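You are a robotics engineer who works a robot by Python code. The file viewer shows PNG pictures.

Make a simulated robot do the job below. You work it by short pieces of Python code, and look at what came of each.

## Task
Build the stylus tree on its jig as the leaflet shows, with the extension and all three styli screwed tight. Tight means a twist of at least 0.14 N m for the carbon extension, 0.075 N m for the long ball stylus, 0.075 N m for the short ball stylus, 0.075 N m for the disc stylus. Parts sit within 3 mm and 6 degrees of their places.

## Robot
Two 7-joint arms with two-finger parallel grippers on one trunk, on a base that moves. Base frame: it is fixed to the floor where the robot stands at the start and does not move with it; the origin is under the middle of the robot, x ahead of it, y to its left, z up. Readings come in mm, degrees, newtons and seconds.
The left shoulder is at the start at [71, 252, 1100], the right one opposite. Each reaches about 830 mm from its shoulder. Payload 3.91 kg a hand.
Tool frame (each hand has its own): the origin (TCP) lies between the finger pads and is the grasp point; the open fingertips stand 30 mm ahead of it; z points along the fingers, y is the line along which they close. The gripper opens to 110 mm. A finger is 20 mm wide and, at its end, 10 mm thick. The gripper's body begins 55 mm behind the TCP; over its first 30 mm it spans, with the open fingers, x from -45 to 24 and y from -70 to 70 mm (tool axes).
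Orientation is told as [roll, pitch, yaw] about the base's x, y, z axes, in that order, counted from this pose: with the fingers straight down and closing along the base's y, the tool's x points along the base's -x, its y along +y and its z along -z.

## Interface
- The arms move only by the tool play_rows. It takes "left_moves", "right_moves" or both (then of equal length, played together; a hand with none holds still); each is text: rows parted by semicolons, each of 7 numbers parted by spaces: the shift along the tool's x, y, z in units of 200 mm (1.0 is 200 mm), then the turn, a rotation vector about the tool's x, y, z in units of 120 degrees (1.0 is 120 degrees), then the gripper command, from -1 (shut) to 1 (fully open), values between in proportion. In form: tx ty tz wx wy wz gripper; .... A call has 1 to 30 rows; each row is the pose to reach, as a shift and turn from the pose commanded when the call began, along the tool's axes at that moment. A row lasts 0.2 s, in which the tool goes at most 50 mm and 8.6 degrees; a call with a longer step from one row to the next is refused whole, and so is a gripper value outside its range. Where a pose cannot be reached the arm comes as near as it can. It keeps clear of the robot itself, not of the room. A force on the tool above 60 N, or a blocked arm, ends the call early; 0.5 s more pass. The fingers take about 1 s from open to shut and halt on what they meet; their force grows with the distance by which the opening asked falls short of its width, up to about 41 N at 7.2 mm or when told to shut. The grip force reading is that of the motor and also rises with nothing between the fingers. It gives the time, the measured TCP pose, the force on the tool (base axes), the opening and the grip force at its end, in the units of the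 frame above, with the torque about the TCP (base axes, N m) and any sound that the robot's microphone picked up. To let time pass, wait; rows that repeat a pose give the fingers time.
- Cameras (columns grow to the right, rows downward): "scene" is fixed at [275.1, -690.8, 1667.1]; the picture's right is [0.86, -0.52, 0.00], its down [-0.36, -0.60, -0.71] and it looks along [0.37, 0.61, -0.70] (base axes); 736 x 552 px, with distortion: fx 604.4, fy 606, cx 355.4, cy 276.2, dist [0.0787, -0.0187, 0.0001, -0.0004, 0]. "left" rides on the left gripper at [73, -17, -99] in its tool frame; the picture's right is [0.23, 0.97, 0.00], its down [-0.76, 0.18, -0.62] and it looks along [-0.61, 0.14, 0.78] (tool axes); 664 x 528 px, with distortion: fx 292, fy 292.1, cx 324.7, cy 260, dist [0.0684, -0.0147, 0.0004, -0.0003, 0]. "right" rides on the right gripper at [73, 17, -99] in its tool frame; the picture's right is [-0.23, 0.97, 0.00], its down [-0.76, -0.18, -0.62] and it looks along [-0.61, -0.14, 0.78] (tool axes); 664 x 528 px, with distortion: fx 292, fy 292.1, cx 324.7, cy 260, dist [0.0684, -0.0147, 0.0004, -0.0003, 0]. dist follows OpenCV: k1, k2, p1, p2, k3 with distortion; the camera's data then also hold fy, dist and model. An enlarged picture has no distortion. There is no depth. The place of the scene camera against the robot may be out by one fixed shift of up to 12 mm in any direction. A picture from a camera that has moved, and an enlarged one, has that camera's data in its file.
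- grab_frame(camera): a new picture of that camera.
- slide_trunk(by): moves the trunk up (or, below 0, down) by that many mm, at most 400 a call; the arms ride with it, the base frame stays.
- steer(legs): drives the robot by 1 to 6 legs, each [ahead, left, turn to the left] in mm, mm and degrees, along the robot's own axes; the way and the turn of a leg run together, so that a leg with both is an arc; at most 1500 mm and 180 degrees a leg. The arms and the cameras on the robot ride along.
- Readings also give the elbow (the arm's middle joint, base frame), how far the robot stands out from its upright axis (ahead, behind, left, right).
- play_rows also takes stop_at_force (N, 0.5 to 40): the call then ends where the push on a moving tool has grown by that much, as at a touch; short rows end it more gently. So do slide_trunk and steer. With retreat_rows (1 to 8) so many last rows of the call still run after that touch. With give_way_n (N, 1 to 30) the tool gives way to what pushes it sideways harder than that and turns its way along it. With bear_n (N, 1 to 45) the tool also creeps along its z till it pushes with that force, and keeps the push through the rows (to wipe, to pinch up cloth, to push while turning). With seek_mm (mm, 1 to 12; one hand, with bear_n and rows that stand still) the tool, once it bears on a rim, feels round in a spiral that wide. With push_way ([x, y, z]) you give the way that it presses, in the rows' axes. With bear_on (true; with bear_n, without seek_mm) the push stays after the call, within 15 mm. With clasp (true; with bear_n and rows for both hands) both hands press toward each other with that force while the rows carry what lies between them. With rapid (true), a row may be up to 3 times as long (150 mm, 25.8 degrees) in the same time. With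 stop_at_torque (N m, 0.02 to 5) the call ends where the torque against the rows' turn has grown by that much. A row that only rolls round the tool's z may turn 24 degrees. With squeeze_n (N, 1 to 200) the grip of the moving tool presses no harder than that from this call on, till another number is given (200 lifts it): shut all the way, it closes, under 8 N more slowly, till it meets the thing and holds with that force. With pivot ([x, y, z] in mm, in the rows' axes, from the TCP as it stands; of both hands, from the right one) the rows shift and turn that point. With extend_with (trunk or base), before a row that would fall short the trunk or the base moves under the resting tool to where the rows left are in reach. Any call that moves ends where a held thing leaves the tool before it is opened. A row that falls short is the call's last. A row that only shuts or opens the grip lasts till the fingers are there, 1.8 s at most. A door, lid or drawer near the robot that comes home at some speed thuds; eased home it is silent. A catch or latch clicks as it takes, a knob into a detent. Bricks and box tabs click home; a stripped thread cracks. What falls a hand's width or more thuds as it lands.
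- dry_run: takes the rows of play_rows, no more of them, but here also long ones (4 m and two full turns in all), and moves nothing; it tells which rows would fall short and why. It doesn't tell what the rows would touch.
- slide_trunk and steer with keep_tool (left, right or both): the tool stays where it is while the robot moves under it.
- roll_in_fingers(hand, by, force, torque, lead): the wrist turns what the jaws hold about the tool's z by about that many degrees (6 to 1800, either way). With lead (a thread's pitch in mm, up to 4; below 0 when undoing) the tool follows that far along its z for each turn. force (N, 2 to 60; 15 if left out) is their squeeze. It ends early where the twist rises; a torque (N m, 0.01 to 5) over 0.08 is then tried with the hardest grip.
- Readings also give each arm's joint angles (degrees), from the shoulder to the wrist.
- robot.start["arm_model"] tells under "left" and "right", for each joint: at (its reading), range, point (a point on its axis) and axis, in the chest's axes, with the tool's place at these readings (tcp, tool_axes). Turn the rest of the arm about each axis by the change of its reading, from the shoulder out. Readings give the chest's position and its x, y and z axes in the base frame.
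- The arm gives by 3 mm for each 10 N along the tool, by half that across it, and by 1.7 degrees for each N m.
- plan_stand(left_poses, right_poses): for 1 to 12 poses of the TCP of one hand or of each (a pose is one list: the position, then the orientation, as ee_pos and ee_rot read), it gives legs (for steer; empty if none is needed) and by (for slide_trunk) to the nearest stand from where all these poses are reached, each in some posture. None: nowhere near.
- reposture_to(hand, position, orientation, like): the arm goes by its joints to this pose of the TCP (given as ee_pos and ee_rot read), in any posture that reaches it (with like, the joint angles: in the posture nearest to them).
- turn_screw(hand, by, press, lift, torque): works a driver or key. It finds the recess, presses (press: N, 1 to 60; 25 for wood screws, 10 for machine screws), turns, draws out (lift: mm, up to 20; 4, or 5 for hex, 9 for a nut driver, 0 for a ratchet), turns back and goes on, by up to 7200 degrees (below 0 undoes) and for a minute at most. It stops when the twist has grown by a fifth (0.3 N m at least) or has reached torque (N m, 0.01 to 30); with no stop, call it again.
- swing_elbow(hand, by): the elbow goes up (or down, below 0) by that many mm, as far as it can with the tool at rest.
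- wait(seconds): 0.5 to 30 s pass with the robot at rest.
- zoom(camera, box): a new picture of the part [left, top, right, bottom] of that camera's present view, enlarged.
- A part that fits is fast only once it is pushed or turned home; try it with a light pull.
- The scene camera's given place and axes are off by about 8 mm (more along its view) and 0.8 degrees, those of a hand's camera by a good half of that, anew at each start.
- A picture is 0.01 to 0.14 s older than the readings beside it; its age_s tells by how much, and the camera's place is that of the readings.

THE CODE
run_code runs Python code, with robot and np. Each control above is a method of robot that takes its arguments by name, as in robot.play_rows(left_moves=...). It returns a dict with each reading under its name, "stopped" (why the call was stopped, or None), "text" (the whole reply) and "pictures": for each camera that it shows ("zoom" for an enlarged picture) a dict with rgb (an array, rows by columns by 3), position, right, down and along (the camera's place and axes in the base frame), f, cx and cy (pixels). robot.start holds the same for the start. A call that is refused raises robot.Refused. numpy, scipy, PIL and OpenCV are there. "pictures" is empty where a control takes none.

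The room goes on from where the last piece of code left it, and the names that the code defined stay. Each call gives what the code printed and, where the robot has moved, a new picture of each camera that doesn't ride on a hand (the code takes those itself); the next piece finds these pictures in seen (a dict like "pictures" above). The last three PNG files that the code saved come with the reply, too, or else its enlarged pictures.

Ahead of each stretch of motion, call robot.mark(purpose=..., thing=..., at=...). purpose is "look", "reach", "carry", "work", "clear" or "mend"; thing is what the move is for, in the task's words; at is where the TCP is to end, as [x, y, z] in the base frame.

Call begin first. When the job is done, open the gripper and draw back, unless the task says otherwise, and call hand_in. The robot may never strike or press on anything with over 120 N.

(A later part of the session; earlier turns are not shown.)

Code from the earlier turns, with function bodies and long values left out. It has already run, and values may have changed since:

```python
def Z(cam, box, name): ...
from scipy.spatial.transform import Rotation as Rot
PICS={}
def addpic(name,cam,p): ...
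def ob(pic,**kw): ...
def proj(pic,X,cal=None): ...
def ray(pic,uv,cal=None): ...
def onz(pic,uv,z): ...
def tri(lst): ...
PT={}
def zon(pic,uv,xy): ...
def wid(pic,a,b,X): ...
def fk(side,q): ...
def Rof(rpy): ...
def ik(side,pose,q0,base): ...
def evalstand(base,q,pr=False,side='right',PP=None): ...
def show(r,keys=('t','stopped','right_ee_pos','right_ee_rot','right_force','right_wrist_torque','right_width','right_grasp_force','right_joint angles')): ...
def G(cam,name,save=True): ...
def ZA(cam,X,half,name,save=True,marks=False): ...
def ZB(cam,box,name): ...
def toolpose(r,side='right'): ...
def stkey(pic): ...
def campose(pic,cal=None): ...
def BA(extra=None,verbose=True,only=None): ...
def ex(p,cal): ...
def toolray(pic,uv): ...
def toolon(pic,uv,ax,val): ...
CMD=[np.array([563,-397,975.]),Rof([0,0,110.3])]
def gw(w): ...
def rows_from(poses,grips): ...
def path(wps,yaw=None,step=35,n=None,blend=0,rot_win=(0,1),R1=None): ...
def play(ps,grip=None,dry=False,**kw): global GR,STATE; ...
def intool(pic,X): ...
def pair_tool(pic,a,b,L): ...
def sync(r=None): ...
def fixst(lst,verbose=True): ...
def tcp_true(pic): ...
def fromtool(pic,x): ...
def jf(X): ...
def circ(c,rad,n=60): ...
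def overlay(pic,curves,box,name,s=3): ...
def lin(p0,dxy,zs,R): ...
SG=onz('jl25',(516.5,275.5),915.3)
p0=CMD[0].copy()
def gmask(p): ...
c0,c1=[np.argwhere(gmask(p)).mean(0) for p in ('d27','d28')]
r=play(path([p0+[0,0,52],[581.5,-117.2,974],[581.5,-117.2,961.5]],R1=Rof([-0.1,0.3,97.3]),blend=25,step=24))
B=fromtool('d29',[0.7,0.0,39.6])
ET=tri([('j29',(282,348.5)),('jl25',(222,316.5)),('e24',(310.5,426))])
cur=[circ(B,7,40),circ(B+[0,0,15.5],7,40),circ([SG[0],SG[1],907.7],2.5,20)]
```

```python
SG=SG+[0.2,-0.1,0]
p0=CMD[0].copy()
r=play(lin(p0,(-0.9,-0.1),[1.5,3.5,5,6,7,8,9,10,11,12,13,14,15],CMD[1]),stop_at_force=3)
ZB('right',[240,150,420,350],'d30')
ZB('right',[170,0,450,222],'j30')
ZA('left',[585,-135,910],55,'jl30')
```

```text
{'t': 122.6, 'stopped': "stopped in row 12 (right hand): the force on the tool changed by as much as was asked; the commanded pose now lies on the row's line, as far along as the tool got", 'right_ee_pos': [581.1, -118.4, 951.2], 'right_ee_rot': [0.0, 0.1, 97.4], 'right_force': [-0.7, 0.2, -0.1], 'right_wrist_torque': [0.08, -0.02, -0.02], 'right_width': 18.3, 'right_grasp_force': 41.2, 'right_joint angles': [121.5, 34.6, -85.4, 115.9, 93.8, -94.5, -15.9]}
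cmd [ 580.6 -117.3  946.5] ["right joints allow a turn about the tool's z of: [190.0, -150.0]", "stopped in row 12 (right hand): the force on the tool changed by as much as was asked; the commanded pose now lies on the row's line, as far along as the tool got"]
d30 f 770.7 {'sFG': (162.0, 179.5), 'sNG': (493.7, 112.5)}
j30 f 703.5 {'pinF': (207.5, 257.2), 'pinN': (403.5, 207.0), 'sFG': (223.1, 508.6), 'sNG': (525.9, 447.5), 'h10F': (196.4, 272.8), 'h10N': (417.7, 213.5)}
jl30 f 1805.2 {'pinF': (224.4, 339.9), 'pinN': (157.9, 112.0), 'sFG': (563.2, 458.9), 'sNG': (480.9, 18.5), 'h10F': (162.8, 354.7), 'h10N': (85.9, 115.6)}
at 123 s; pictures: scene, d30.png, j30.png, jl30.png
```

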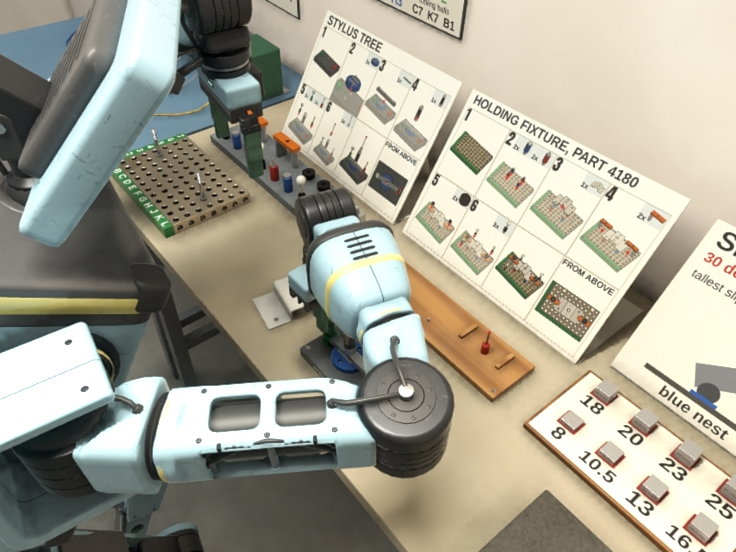

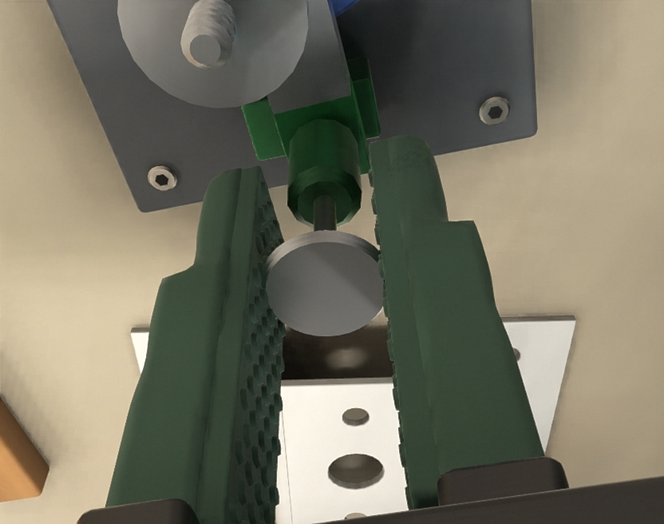

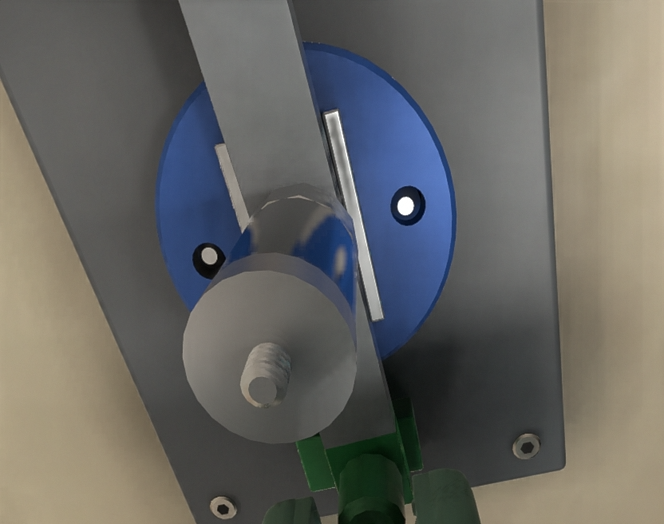

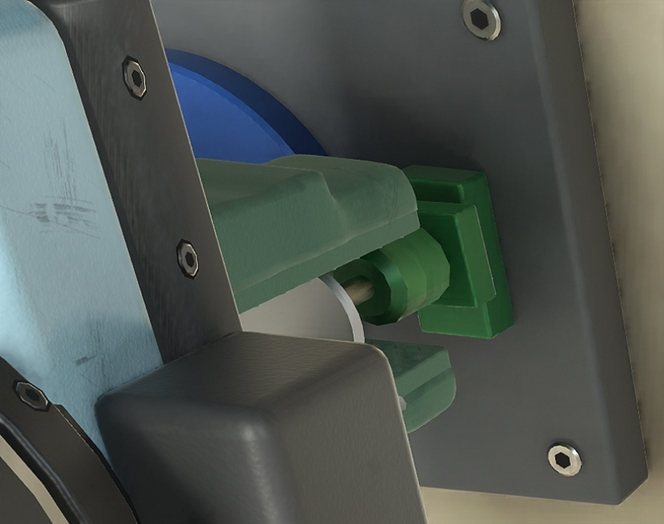

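```python
fixst([('d30','sFG',(162,179)),('d30','sNG',(494.5,111.5)),('j30','pinF',(208.5,255.5)),('j30','pinN',(405,205.5))])
print(tcp_true('d30')); B=fromtool('d30',[0.7,-0.1,39.6]); print(B,B-SG)
assert np.linalg.norm((B-SG)[:2])<0.9 and B[2]<912
robot.mark(purpose='work',thing='disc stylus screwed tight',at=[581,-118,948])
r=robot.roll_in_fingers(hand='right',by=1620,force=15,torque=0.11,lead=0.8); STATE=r; show(r); print(r['text'][-260:])
ZB('right',[240,150,420,350],'d31')
ZB('right',[170,0,450,222],'j31')
ZA('left',[585,-135,910],55,'jl31')
```

```text
station [ 0.27  0.27 -0.12 -0.    0.01  0.03] res [ 0.45 -0.31  0.25  0.18 -0.28  0.21 -0.34 -0.09]
(array([ 581.14, -119.57,  949.78]), array([-0.07,  0.09, 97.11]))
[ 581.38 -120.31  910.18] [-0.17  0.01 -5.12]
{'t': 172.0, 'stopped': 'the twist at the wrist rose to the torque asked for', 'right_ee_pos': [581.1, -118.0, 947.4], 'right_ee_rot': [-0.4, 0.4, 85.6], 'right_force': [0.5, 0.0, -0.7], 'right_wrist_torque': [-0.01, -0.02, 0.0], 'right_width': 30.6, 'right_grasp_force': 0.0, 'right_joint angles': [105.5, 31.4, -67.5, 115.9, 84.9, -109.0, -4.5]}
stands out: [495.0, 302.0, 412.0, 473.0]
chest position: [198.0, 0.2, 1111.9]
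chest axes: [[0.8698, -0.0002, -0.4934], [0.0003, 1.0, 0.0], [0.4934, -0.0001, 0.8698]]
fingers rolled: 1074.0
strokes: 9
stopped: the twist at the wrist rose to the torque asked for
d31 f 770.7 {'sFG': (186.8, 210.1), 'sNG': (503.7, 84.0)}
j31 f 703.5 {'pinF': (175.1, 298.3), 'pinN': (352.4, 206.4), 'sNG': (535.0, 421.4), 'h10F': (157.3, 316.8), 'h10N': (356.6, 210.9)}
jl31 f 1805.2 {'pinF': (224.4, 339.9), 'pinN': (157.9, 112.0), 'sFG': (563.2, 458.9), 'sNG': (480.9, 18.5), 'h10F': (162.8, 354.7), 'h10N': (85.9, 115.6)}
at 172 s; pictures: scene, d31.png, j31.png, jl31.png
```

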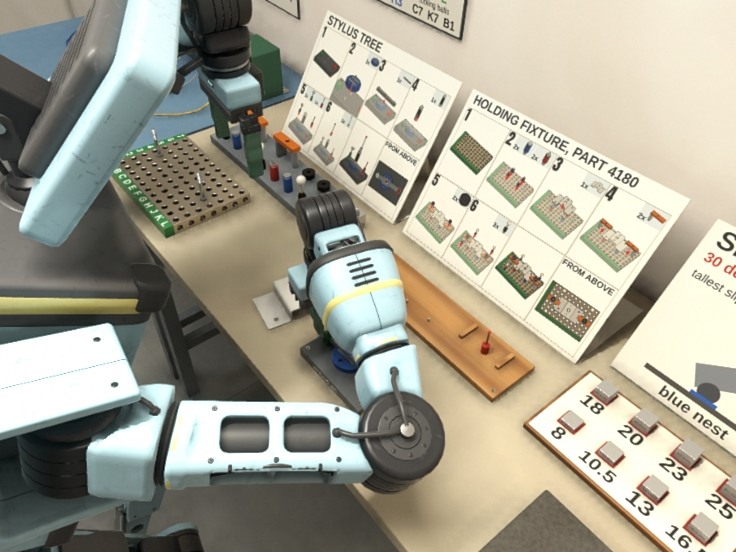

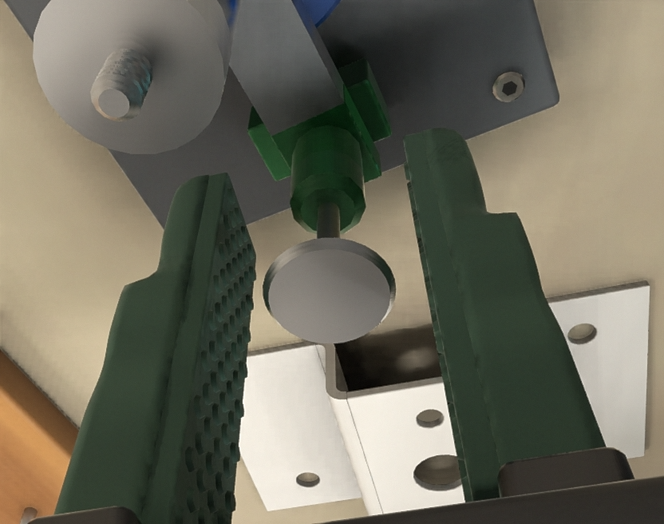

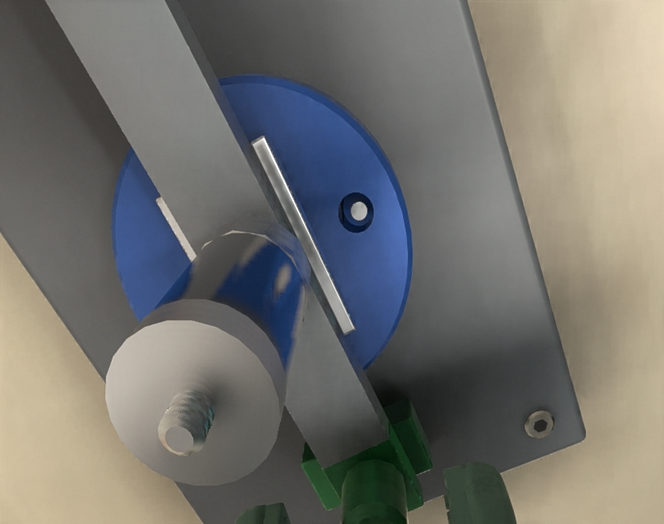

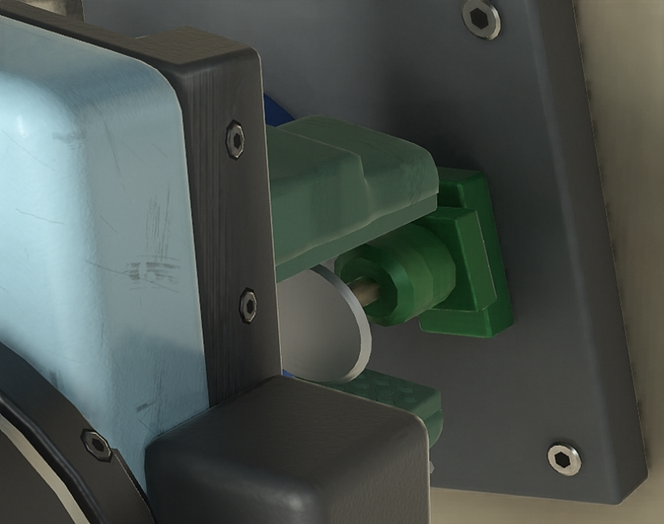

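```python
sync()
fixst([('d31','sNG',(509,87.5)),('j31','pinN',(358.5,211)),('j31','sNG',(540,425))]); print(tcp_true('d31'))
fixst([('jl31','sNG',(480,19.5)),('jl31','sFG',(562.5,460.5))])
print('body top',tri([('d31',(328,209)),('jl31',(366,288))]))
def twist(degs,**kw):
    R=CMD[1].copy()
    return play([(CMD[0].copy(),R@Rot.from_euler('z',a,degrees=True).as_matrix()) for a in degs],**kw)
def tq(n=5):
    v=[STATE['right_wrist_torque']]+[robot.wait(seconds=0.5)['right_wrist_torque'] for _ in range(n)]
    print('tz',[x[2] for x in v],'mean',np.round(np.mean(v,0),3).tolist()); return np.mean(v,0)[2]
robot.mark(purpose='work',thing='disc stylus checked tight',at=[581,-118,947.4])
r=play([tuple(CMD)],-1,squeeze_n=200)
ZB('right',[275,170,385,257],'d32')
r=twist([1,2,3],stop_at_torque=0.17)
tq(5)
ZB('right',[275,170,385,257],'d33')
```

```text
station [ 0.86 -0.95 -0.39 -0.02 -0.02 -0.01] res [-0.05  0.2   0.06 -0.12 -0.18 -0.18]
(array([ 582.39, -120.44,  946.79]), array([-0.4 ,  0.34, 85.44]))
station [-0.32 -0.13 -0.55  0.    0.02 -0.01] res [ 0.05  0.21 -0.06 -0.32]
body top [ 582.12 -120.66  927.86]
{'t': 172.6, 'stopped': None, 'right_ee_pos': [581.1, -118.0, 947.5], 'right_ee_rot': [-0.6, 0.4, 85.7], 'right_force': [0.3, -0.2, 0.6], 'right_wrist_torque': [0.0, -0.09, 0.0], 'right_width': 19.1, 'right_grasp_force': 41.0, 'right_joint angles': [105.5, 31.4, -67.5, 115.9, 84.9, -109.0, -4.5]}
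cmd [ 581.1 -118.   947.4] ["right joints allow a turn about the tool's z of: [170.0, -160.0]"]
d32 f 1766.5 {}
{'t': 173.7, 'stopped': None, 'right_ee_pos': [584.0, -119.3, 946.2], 'right_ee_rot': [-0.8, 0.3, 82.8], 'right_force': [2.1, -0.9, -0.5], 'right_wrist_torque': [0.03, -0.04, 0.14], 'right_width': 19.1, 'right_grasp_force': 41.4, 'right_joint angles': [110.2, 32.8, -72.7, 116.0, 87.2, -104.6, -1.4]}
cmd [ 581.1 -118.   947.4] ["right joints allow a turn about the tool's z of: [170.0, -170.0]"]
tz [0.14, 0.16, 0.14, 0.13, 0.08, 0.14] mean [0.013, -0.035, 0.132]
d33 f 1766.5 {'sFG': (23.6, 378.5)}
at 176 s; pictures: scene, d32.png, d33.png
```

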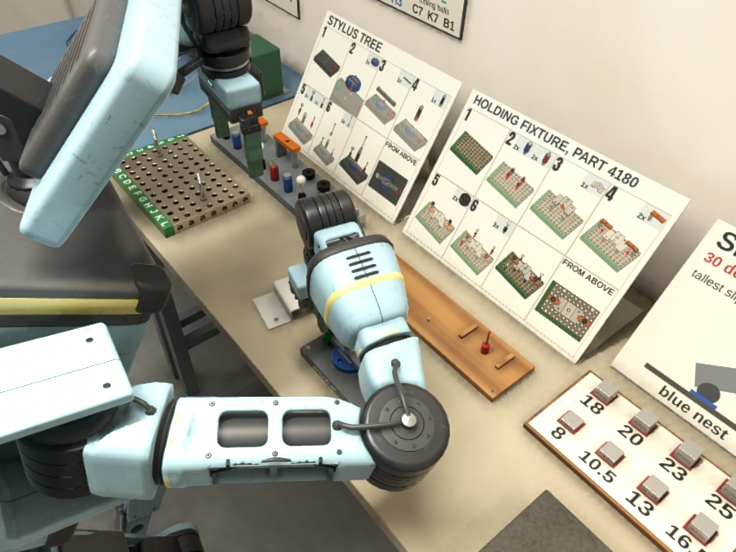

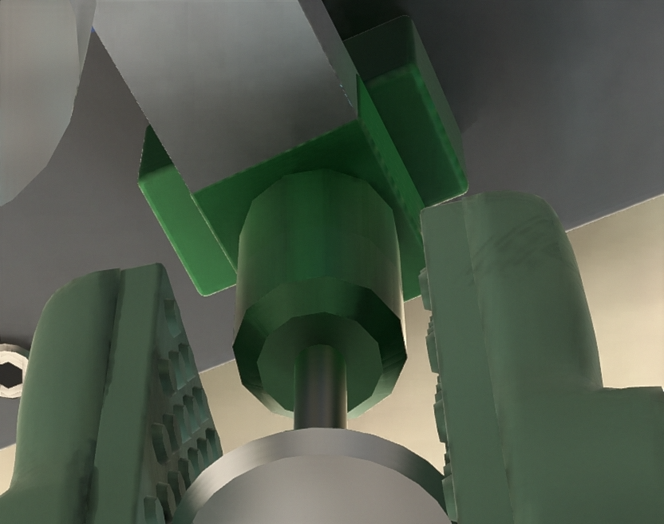

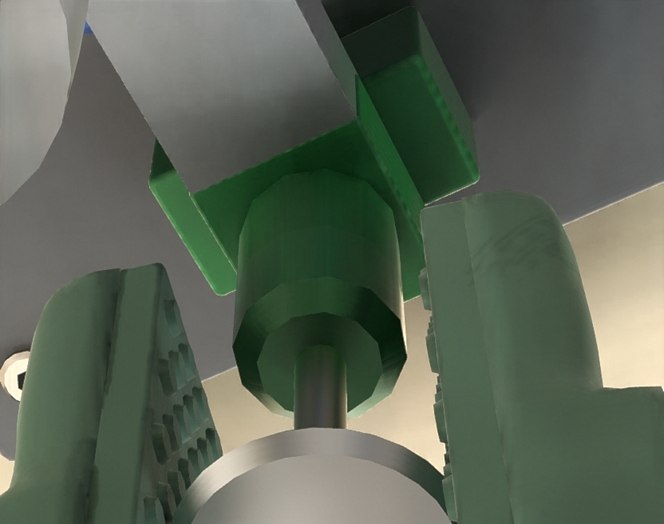

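```python
robot.mark(purpose='clear',thing='disc stylus',at=[581,-118,1000])
r=play([tuple(CMD)],gw(32))
robot.mark(purpose='reach',thing='short ball stylus',at=[789.3,-262,907.5])
p0=CMD[0].copy()
ps_=path([[p0[0],p0[1],1015],[789.3,-262.3,990],[789.3,-262.3,926]],R1=Rof([-0.1,0.3,97.3]),blend=25,step=36)
play(ps_,dry=True)
r=play(ps_)
ZB('right',[240,130,420,350],'s34')
G('right','g34')
ZA('left',[590,-175,915],90,'jl34')
```

```text
{'t': 176.8, 'stopped': None, 'right_ee_pos': [583.9, -119.4, 946.2], 'right_ee_rot': [-0.8, 0.3, 82.8], 'right_force': [-0.3, -0.5, 0.7], 'right_wrist_torque': [0.0, 0.0, 0.03], 'right_width': 31.9, 'right_grasp_force': 0.0, 'right_joint angles': [110.1, 32.7, -72.7, 115.9, 87.2, -104.7, -1.4]}
cmd [ 581.1 -118.   947.4] ["right joints allow a turn about the tool's z of: [170.0, -170.0]"]
every row is in reach
{'t': 180.3, 'stopped': None, 'right_ee_pos': [792.1, -264.3, 925.3], 'right_ee_rot': [-0.1, 0.3, 97.2], 'right_force': [-0.1, -0.3, 0.8], 'right_wrist_torque': [0.0, -0.01, 0.02], 'right_width': 31.9, 'right_grasp_force': 0.1, 'right_joint angles': [116.9, 31.3, -82.5, 63.4, 84.9, -94.5, -65.6]}
cmd [ 789.3 -262.3  926. ] ["right joints allow a turn about the tool's z of: [240.0, -100.0]"]
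s34 f 701.9 {'bR': (343.6, 513.7), 'peg': (488.3, 468.6), 'sball': (340.7, 313.1)}
jl34 f 1106.2 {'pinF': (407.9, 321.2), 'pinN': (367.2, 181.4), 'sFG': (615.6, 394.3), 'sFR': (209.8, 354.1), 'sNG': (565.1, 124.2), 'sNR': (96.9, 71.1), 'h10F': (370.1, 330.2), 'h10N': (323.0, 183.5)}
at 180 s; pictures: scene, s34.png, g34.png, jl34.png
```

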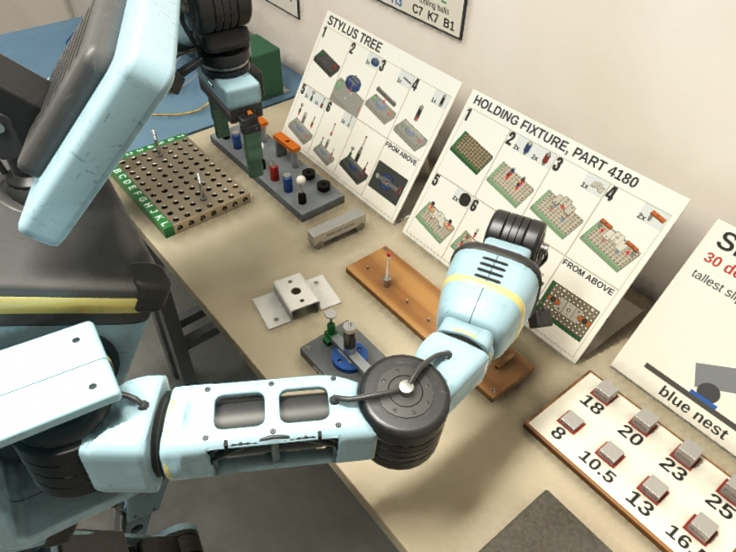

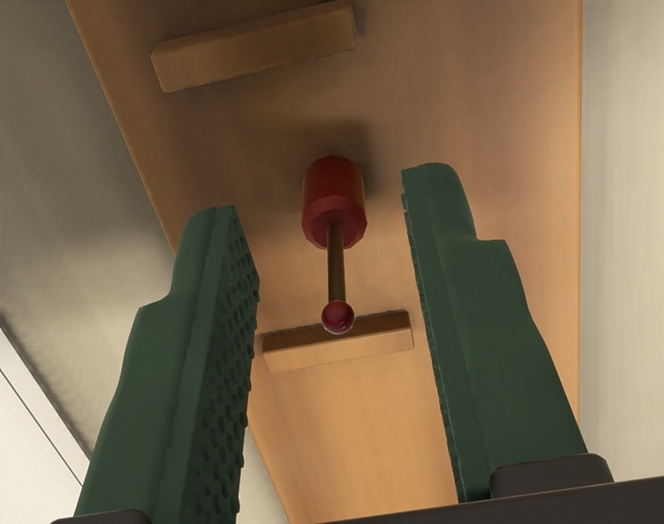

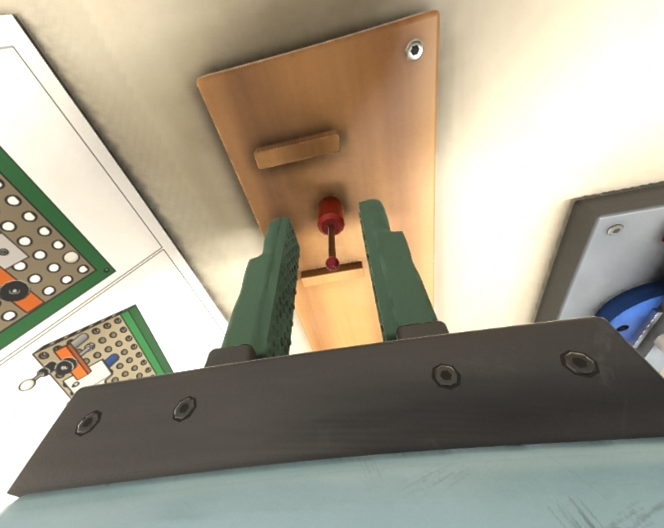

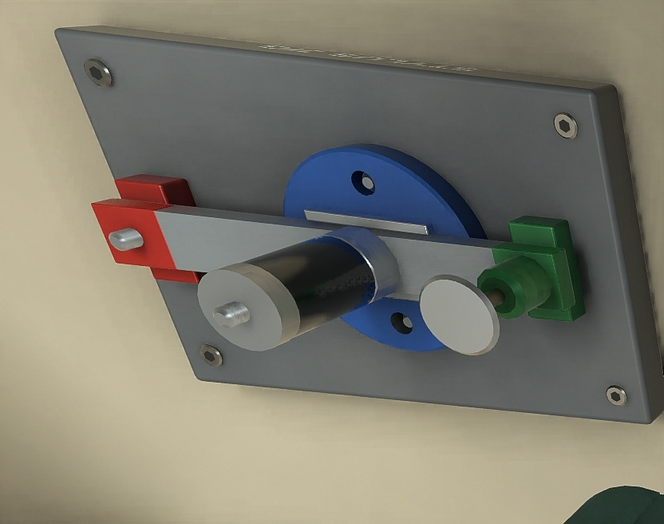

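```python
ZB('right',[340,0,480,111],'s34b')
ZB('right',[540,180,664,280],'s34c')
fixst([('jl34','sNG',(565.5,125.5)),('jl34','sFG',(616,396)),('jl34','sNR',(96.5,72.5)),('jl34','sFR',(209.5,355.5))])
SR=onz('jl34',(116,241.5),915.0); print(SR, onz('jl34',(221,318.5),974.9))
```

```text
s34b f 1425.7 {'wNR': (352.6, 217.7)}
s34c f 1580.1 {'sFR': (412.4, 255.0)}
station [-0.15 -0.36 -0.58  0.01  0.01  0.  ] res [-0.15  0.08 -0.2  -0.26  0.18 -0.04  0.1   0.1 ]
[ 597.32 -235.19  915.  ] [ 589.29 -168.06  974.9 ]
at 180 s; pictures: s34b.png, s34c.png
```

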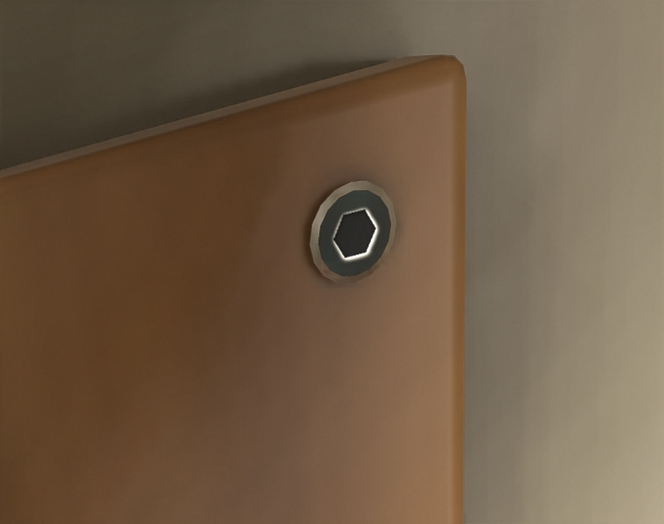

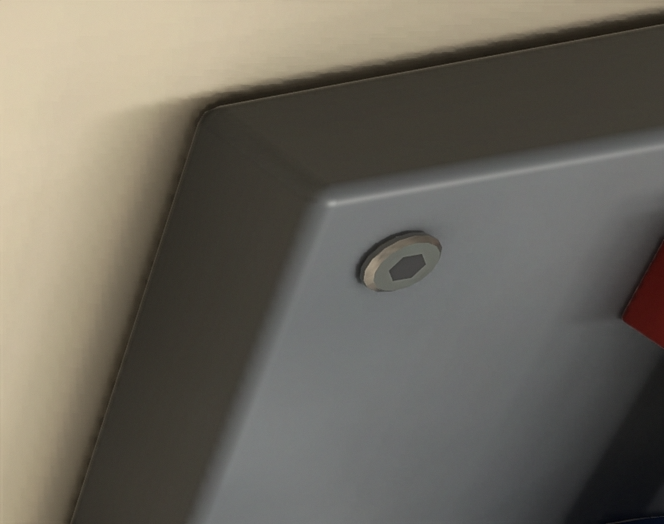

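```python
fixst([('s34b','wNR',(355.5,234.5)),('s34c','sFR',(407,267.5)),('s34','sball',(338,317))])
tt,e=tcp_true('s34'); print(tt,e,intool('s34',PT['sball']))
bt=onz('s34',(334.5,228),898.7); bb=onz('s34',(338,317),929.5); print(bt,bb)
S0=(bt+bb)/2
overlay('s34',[circ([S0[0],S0[1],879.6],7,40),circ([S0[0],S0[1],896.7],7,40)],[270,130,400,270],'o1.png',4)
d=np.r_[S0[:2],907]-tt; print(d)
assert np.abs(d[:2]).max()<5 and np.linalg.norm(bt[:2]-bb[:2])<1
r=play(path([CMD[0]+d*[1,1,.4],CMD[0]+d],n=5),stop_at_force=5)
ZB('right',[240,130,420,350],'s35')
ZB('right',[340,0,480,111],'s35b')
```

```text
station [-0.03 -1.06  0.01  0.01 -0.11  0.15] res [-1.37 -0.59  0.02  0.37  2.84  0.53]
[ 790.67 -266.08  925.48] [-0.2   0.22 97.19] [-1.99  1.75 -4.07]
[ 789.33 -263.35  898.7 ] [ 789.16 -264.44  929.5 ]
[ -1.43   2.19 -18.48]
Traceback (most recent call last):
  File "code59", line 8, in <module>
    assert np.abs(d[:2]).max()<5 and np.linalg.norm(bt[:2]-bb[:2])<1
           ^^^^^^^^^^^^^^^^^^^^^^^^^^^^^^^^^^^^^^^^^^^^^^^^^^^^^^^^^
AssertionError
at 180 s; pictures: o1.png
```

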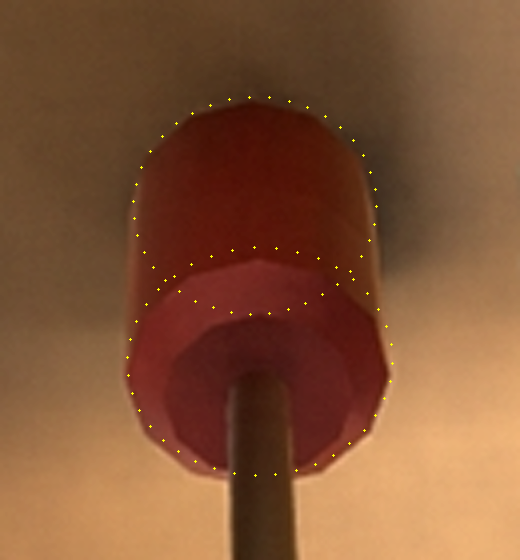

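```python
S0=np.array([789.4,-263.8,879.6]); d=np.r_[S0[:2],907]-tt; print(d)
r=play(path([CMD[0]+d*[1,1,.4],CMD[0]+d],n=5),stop_at_force=5)
ZB('right',[240,130,420,350],'s35')
ZB('right',[340,0,480,111],'s35b')
ZB('right',[540,180,664,280],'s35c')
```

```text
[ -1.27   2.28 -18.48]
{'t': 181.8, 'stopped': None, 'right_ee_pos': [789.6, -261.9, 907.7], 'right_ee_rot': [-0.2, 0.3, 97.2], 'right_force': [0.2, 0.3, 0.1], 'right_wrist_torque': [-0.01, -0.04, -0.01], 'right_width': 31.9, 'right_grasp_force': 0.0, 'right_joint angles': [116.3, 31.6, -84.8, 64.5, 85.7, -92.0, -64.6]}
cmd [ 788.03 -260.02  907.52] ["right joints allow a turn about the tool's z of: [240.0, -100.0]"]
s35 f 701.9 {'peg': (491.4, 515.6), 'sball': (323.6, 379.4)}
s35b f 1425.7 {'wNR': (374.2, 202.2)}
s35c f 1580.1 {'sFR': (542.7, 343.2)}
at 182 s; pictures: scene, s35.png, s35b.png, s35c.png
```

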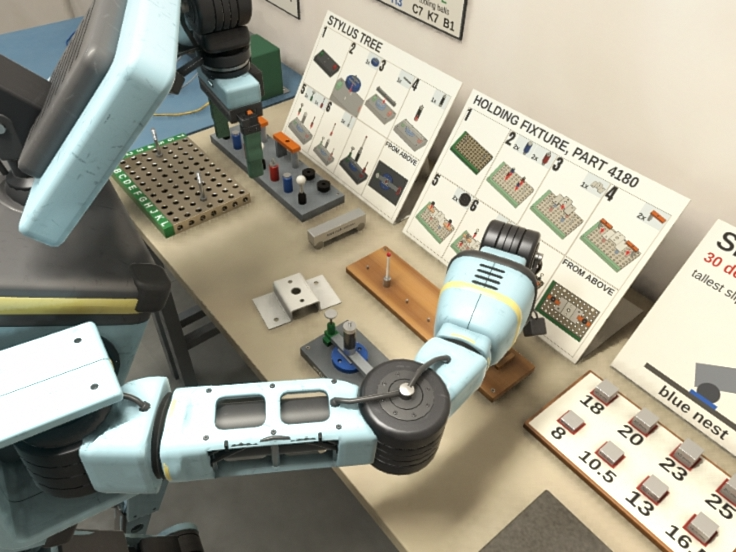

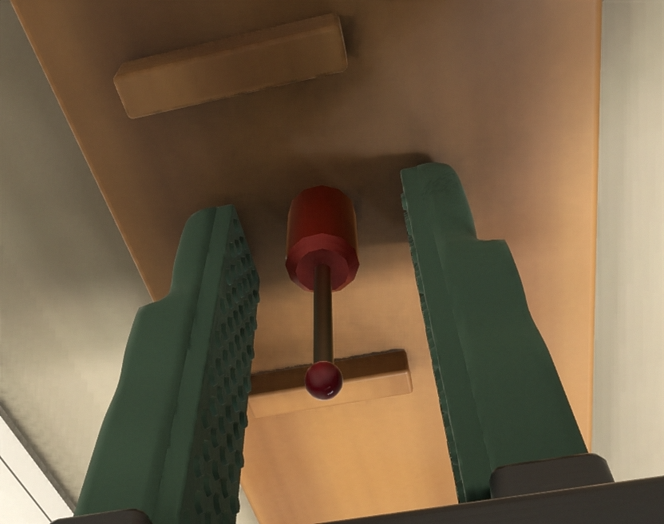

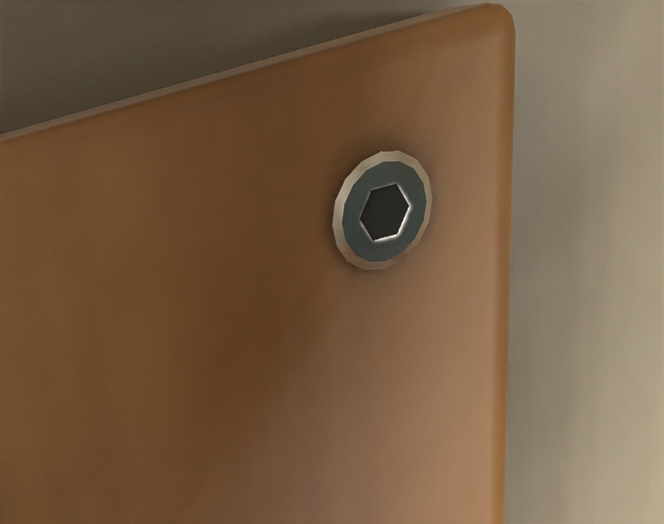

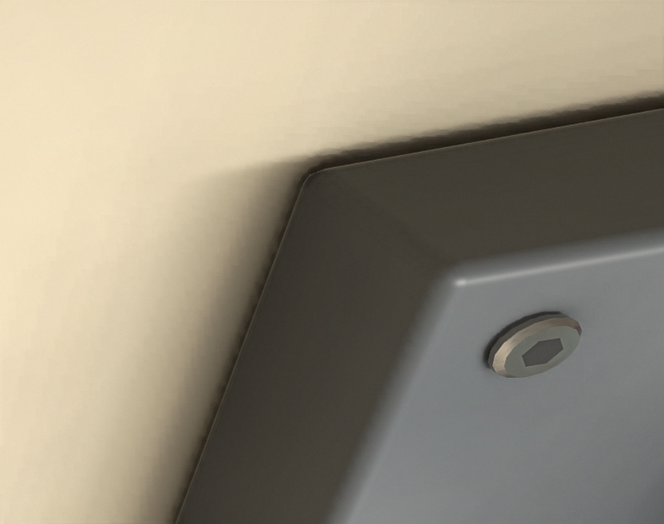

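```python
PT['sball']=np.array([789.3,-264.2,929.5])
fixst([('s35b','wNR',(384.5,212.5)),('s35c','sFR',(542.5,352.5)),('s35','sball',(323.5,380.5))])
tt,e=tcp_true('s35'); print(tt,e,intool('s35',PT['sball']),intool('s35',S0)); off=CMD[0]-tt; print(off)
assert np.abs(intool('s35',S0)[:2]).max()<1.0
ZBOT=intool('s35',S0)[2]
r=play([tuple(CMD)],-1,squeeze_n=200)
ZB('right',[240,130,420,350],'s36')
assert 11<r['right_width']<15
robot.mark(purpose='carry',thing='short ball stylus onto the red end stud',at=[597.5,-233.5,938])
p0=CMD[0].copy(); h=np.array([SR[0]+off[0],SR[1]+off[1]-0.5,915+ZBOT+7])
r=play(path([p0+[0,0,48],h+[0,0,10],h],R1=Rof([0,0.3,97.3]),blend=22,step=24))
if r['stopped']: sync()
ZB('right',[240,130,420,350],'s37')
ZB('right',[190,110,450,316],'j37')
ZA('left',[595,-205,910],55,'jl37')
```

```text
station [ 0.68 -0.54  0.27 -0.03 -0.09  0.18] res [-0.18  0.13  0.15 -0.62  0.08  0.71]
[ 788.43 -263.38  907.34] [-0.23  0.23 97.13] [  1.01  -0.86 -22.15] [ 0.43 -0.8  27.75]
[-0.4   3.36  0.18]
{'t': 182.3, 'stopped': None, 'right_ee_pos': [789.6, -261.9, 907.6], 'right_ee_rot': [-0.2, 0.3, 97.2], 'right_force': [-0.7, 0.6, 0.1], 'right_wrist_torque': [0.03, 0.02, 0.0], 'right_width': 13.1, 'right_grasp_force': 40.8, 'right_joint angles': [116.3, 31.6, -84.7, 64.5, 85.7, -92.0, -64.6]}
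cmd [ 788.03 -260.02  907.52] ["right joints allow a turn about the tool's z of: [240.0, -100.0]"]
s36 f 701.9 {'peg': (492.3, 516.6), 'sball': (323.6, 381.2)}
{'t': 185.8, 'stopped': None, 'right_ee_pos': [598.5, -233.0, 951.1], 'right_ee_rot': [-0.1, 0.3, 97.1], 'right_force': [0.6, 0.3, -0.5], 'right_wrist_torque': [-0.01, 0.0, -0.02], 'right_width': 13.1, 'right_grasp_force': 41.2, 'right_joint angles': [117.9, 52.1, -81.0, 117.2, 92.4, -97.5, -32.0]}
cmd [ 596.92 -232.33  949.75] ["right joints allow a turn about the tool's z of: [200.0, -140.0]"]
s37 f 701.9 {'pinF': (307.5, 368.4), 'pinN': (439.3, 346.0), 'sFG': (293.8, 478.3), 'sFR': (160.3, 147.4), 'sNG': (513.5, 445.9), 'sNR': (481.8, 77.2), 'h10F': (312.1, 411.0), 'h10N': (455.0, 386.4)}
j37 f 751.4 {'pinF': (330.7, 443.8), 'pinN': (471.8, 419.8), 'sFR': (173.1, 207.1), 'sNR': (517.2, 131.9), 'h10F': (335.6, 489.3), 'h10N': (488.6, 463.0)}
jl37 f 1817.0 {'pinF': (615.2, 376.1), 'pinN': (548.2, 146.5), 'sFR': (289.3, 430.2), 'h10F': (553.1, 391.0), 'h10N': (475.6, 150.0)}
at 186 s; pictures: scene, s37.png, j37.png, jl37.png
```

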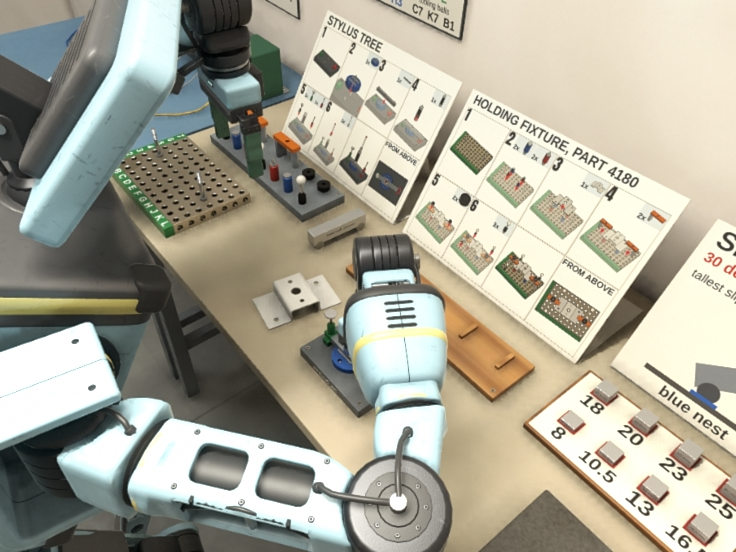

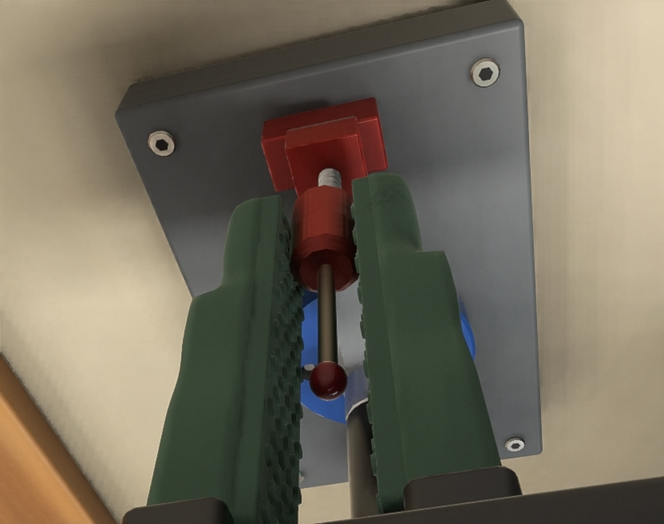

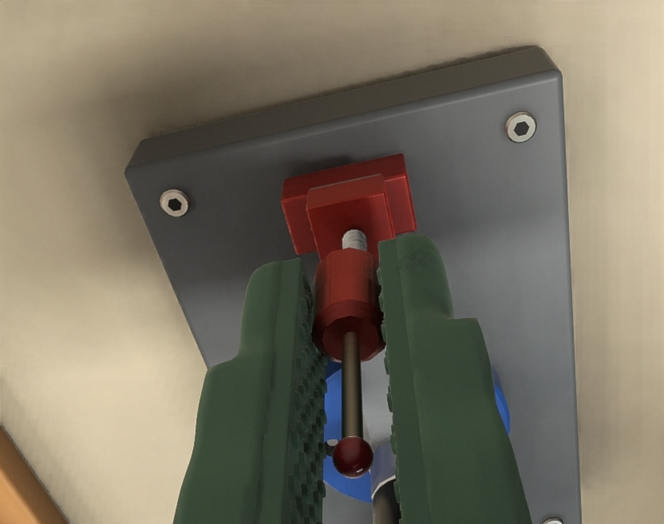

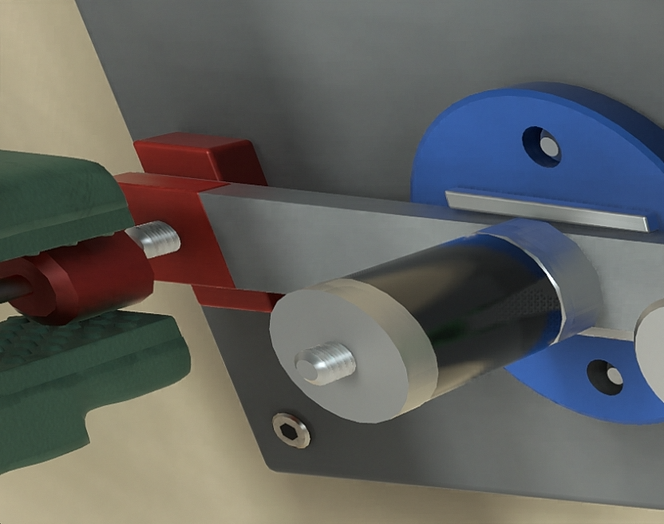

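```python
fixst([('s37','sFR',(162,144.5)),('s37','sNR',(485.5,74)),('s37','sNG',(515,445))])
fixst([('jl37','sFR',(289,431.5)),('jl37','pinN',(548,147.5)),('jl37','pinF',(615.5,377))])
print(tcp_true('s37'))
bl=toolon('s37',(328,381),2,-22.15); bt=toolon('s37',(326.5,270),2,7.7); print(bl,bt)
B=fromtool('s37',[0.4,bt[1],ZBOT]); print(B,B-SR)
ET=tri([('j29',(282,348.5)),('jl37',(306.5,370))]); print(ET,onz('jl37',(306.5,370),974.9))
cur=[circ(B,7,40),circ(B+[0,0,17.5],7,40),circ([SR[0],SR[1],907.5],2.5,20)]
overlay('jl37',cur,[0,180,200,340],'o1.png',4); overlay('s37',cur,[260,150,400,300],'o2.png',4)
```

```text
station [ 0.68  0.73 -0.23  0.01 -0.01  0.03] res [ 0.08  0.08 -0.5   0.08  0.51 -0.12]
station [-0.22 -0.33 -0.52  0.02  0.02 -0.01] res [ 0.33 -0.22  0.07  0.1  -0.42  0.04]
(array([ 598.16, -234.55,  950.21]), array([-0.09,  0.22, 96.91]))
[  0.9   -0.19 -22.15] [ 0.25 -0.18  7.7 ]
[ 598.44 -235.03  922.47] [1.12 0.16 7.47]
[ 589.36 -168.22  974.97] [ 589.27 -168.28  974.9 ]
at 186 s; pictures: o1.png, o2.png
```

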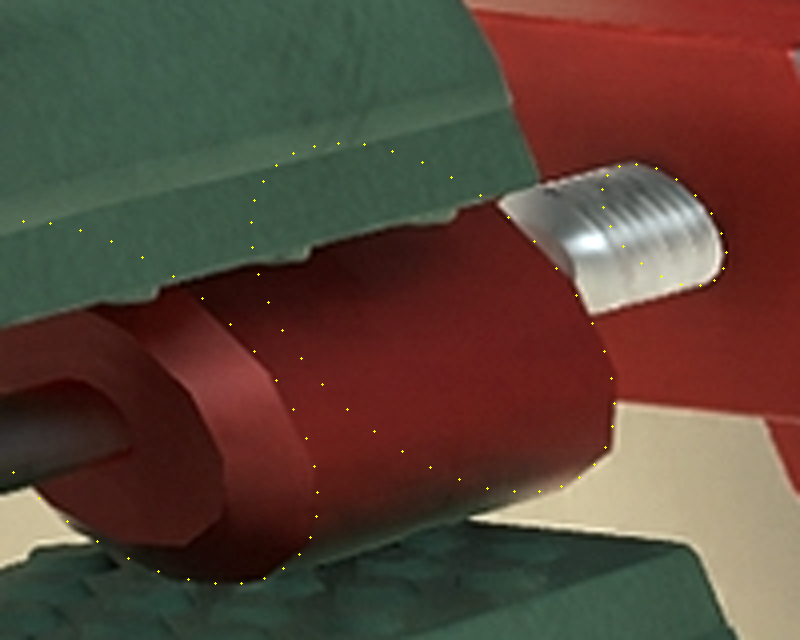

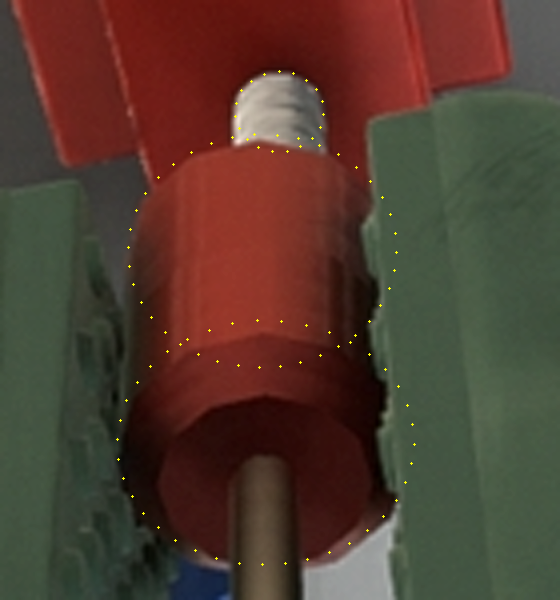

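```python
p0=CMD[0].copy()
r=play(lin(p0,(-1.0,-0.35),[1.5,3.5,5,6.5,8,9,10,11,12,13,14,15],CMD[1]),stop_at_force=3)
ZB('right',[240,130,420,350],'s38')
ZA('left',[595,-205,910],55,'jl38')
```

```text
{'t': 188.6, 'stopped': "stopped in row 12 (right hand): the force on the tool changed by as much as was asked; the commanded pose now lies on the row's line, as far along as the tool got", 'right_ee_pos': [598.0, -233.1, 938.6], 'right_ee_rot': [-0.2, 0.3, 97.2], 'right_force': [0.2, 0.0, 0.2], 'right_wrist_torque': [0.04, 0.0, -0.04], 'right_width': 13.1, 'right_grasp_force': 40.8, 'right_joint angles': [116.5, 52.4, -81.5, 117.7, 90.8, -96.4, -32.1]}
cmd [ 595.92 -232.68  934.75] ["right joints allow a turn about the tool's z of: [200.0, -140.0]", "stopped in row 12 (right hand): the force on the tool changed by as much as was asked; the commanded pose now lies on the row's line, as far along as the tool got"]
s38 f 701.9 {'pinF': (300.9, 401.7), 'pinN': (439.0, 379.2), 'sFG': (287.7, 509.8), 'sFR': (143.6, 175.1), 'sNG': (516.3, 477.7), 'sNR': (484.1, 102.5), 'h10F': (305.1, 449.3), 'h10N': (455.5, 424.7)}
jl38 f 1817.0 {'pinF': (616.3, 376.3), 'pinN': (549.5, 147.0), 'sFR': (290.7, 430.4), 'h10F': (554.3, 391.2), 'h10N': (477.0, 150.5)}
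at 189 s; pictures: scene, s38.png, jl38.png
```

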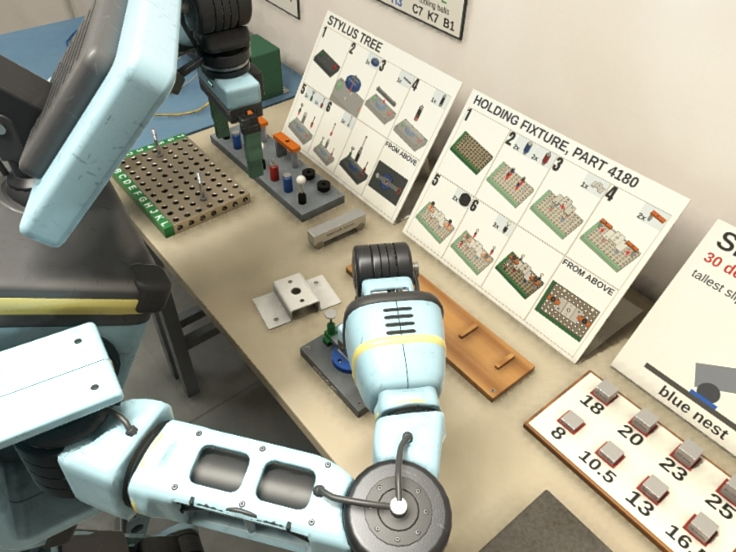

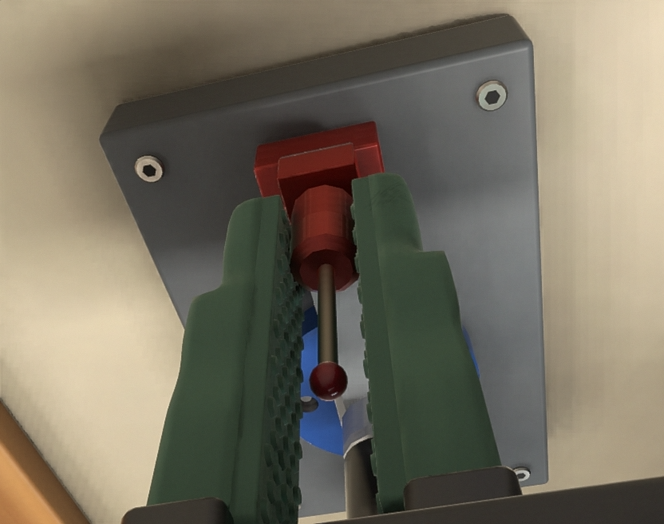

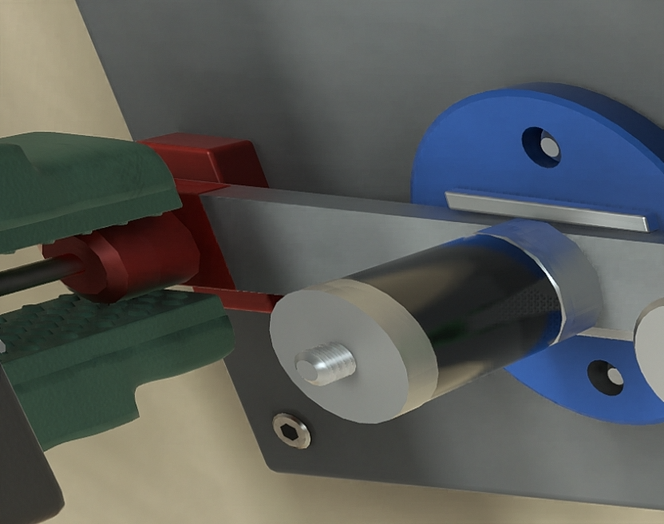

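```python
fixst([('s38','sFR',(149.5,169.5)),('s38','sNR',(492,96.5)),('s38','sNG',(521,475))])
print(tcp_true('s38')); B=fromtool('s38',[0.3,-0.15,ZBOT]); print(B,B-SR); be=toolon('b15',(332,513),0,24); print('body edge',be)
assert np.linalg.norm((B-SR)[:2])<0.9 and B[2]<911.5 and be[2]<-47
robot.mark(purpose='work',thing='short ball stylus screwed tight',at=[598,-233,936])
r=robot.roll_in_fingers(hand='right',by=1620,force=15,torque=0.11,lead=0.8); STATE=r; show(r); print(r['text'][-160:])
ZB('right',[240,130,420,350],'s39')
ZA('left',[590,-185,915],80,'jl39')
```

```text
station [ 1.58  1.08  0.18  0.01 -0.03  0.01] res [-0.1   0.2  -0.26  0.08  0.24 -0.18]
(array([ 597.25, -234.8 ,  937.53]), array([-0.13,  0.22, 96.9 ]))
[ 597.51 -235.18  909.79] [ 0.19  0.02 -5.21]
body edge [ 24.     6.59 -62.96]
{'t': 239.8, 'stopped': 'the twist at the wrist rose to the torque asked for', 'right_ee_pos': [598.7, -234.1, 935.2], 'right_ee_rot': [-0.2, 0.6, 87.6], 'right_force': [-0.7, 1.2, -0.1], 'right_wrist_torque': [-0.02, 0.0, -0.03], 'right_width': 22.6, 'right_grasp_force': 0.1, 'right_joint angles': [94.5, 46.4, -54.6, 117.5, 81.3, -112.7, -23.7]}
-0.0003, -0.4941], [0.0003, 1.0, 0.0], [0.4941, -0.0001, 0.8694]]
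fingers rolled: 1084.0
strokes: 9
stopped: the twist at the wrist rose to the torque asked for
s39 f 701.9 {'pinF': (348.4, 406.9), 'pinN': (486.0, 367.4), 'sFG': (356.4, 516.3), 'sFR': (156.9, 202.8), 'sNG': (588.2, 459.4), 'sNR': (484.9, 76.9), 'h10F': (355.6, 454.8), 'h10N': (506.1, 412.7)}
jl39 f 1245.3 {'pinF': (457.3, 338.6), 'pinN': (411.4, 181.4), 'sFR': (234.1, 375.8), 'sNG': (634.3, 116.9), 'sNR': (107.0, 57.3), 'h10F': (414.8, 348.8), 'h10N': (361.7, 183.9)}
at 240 s; pictures: scene, s39.png, jl39.png
```

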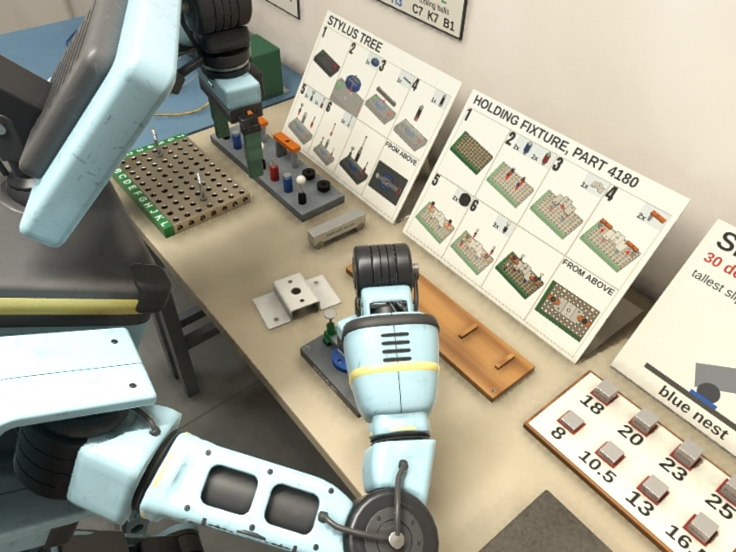

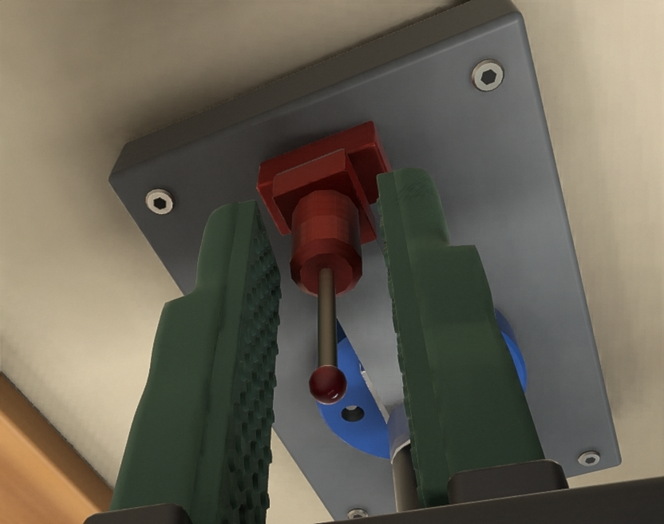

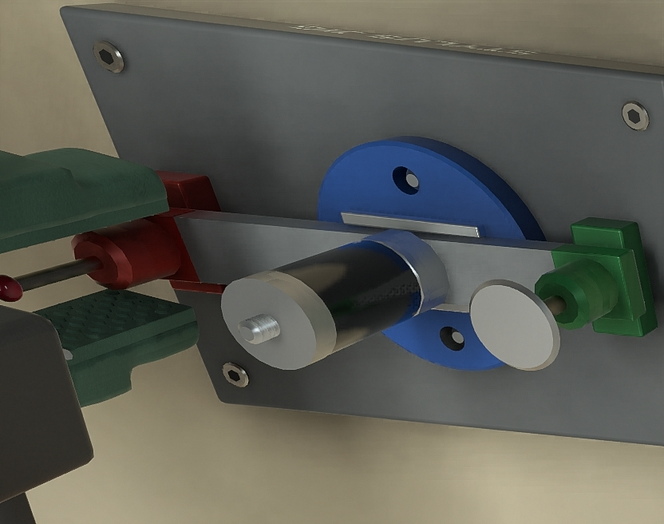

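```python
sync()
robot.mark(purpose='reach',thing='long ball stylus',at=[737,-52.5,907.5])
p0=CMD[0].copy()
ps_=path([[p0[0],p0[1],1018],[737,-52.5,1010],[737,-52.5,926]],R1=Rof([0,0.2,97.3]),blend=22,step=36)
play(ps_,dry=True)
r=play(ps_,gw(32))
ZB('right',[230,130,430,360],'t40')
ZB('right',[170,0,450,222],'t40b')
ZA('left',[590,-185,920],90,'jl40')
```

```text
every row is in reach
{'t': 243.5, 'stopped': None, 'right_ee_pos': [736.6, -51.1, 926.2], 'right_ee_rot': [0.3, 0.3, 97.4], 'right_force': [0.8, -0.9, 0.6], 'right_wrist_torque': [0.01, -0.02, 0.03], 'right_width': 31.6, 'right_grasp_force': 0.1, 'right_joint angles': [119.0, 12.4, -86.0, 70.1, 88.0, -93.7, -39.8]}
cmd [737.  -52.5 926. ] ["right joints allow a turn about the tool's z of: [210.0, -130.0]"]
t40 f 671.7 {'bG': (139.8, 255.1), 'bH': (53.8, 39.0), 'disc': (379.1, 455.9), 'ext': (230.6, 14.5), 'lball': (333.2, 397.6), 'wFL': (191.6, 411.7)}
t40b f 703.5 {'bH': (87.0, 338.7), 'ext': (272.2, 313.1)}
jl40 f 1106.9 {'pinF': (443.2, 325.7), 'pinN': (402.5, 186.1), 'sFG': (650.8, 398.7), 'sFR': (245.1, 358.6), 'sNG': (600.4, 128.9), 'sNR': (132.4, 75.9), 'h10F': (405.5, 334.8), 'h10N': (358.4, 188.3)}
at 243 s; pictures: scene, t40.png, t40b.png, jl40.png
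```

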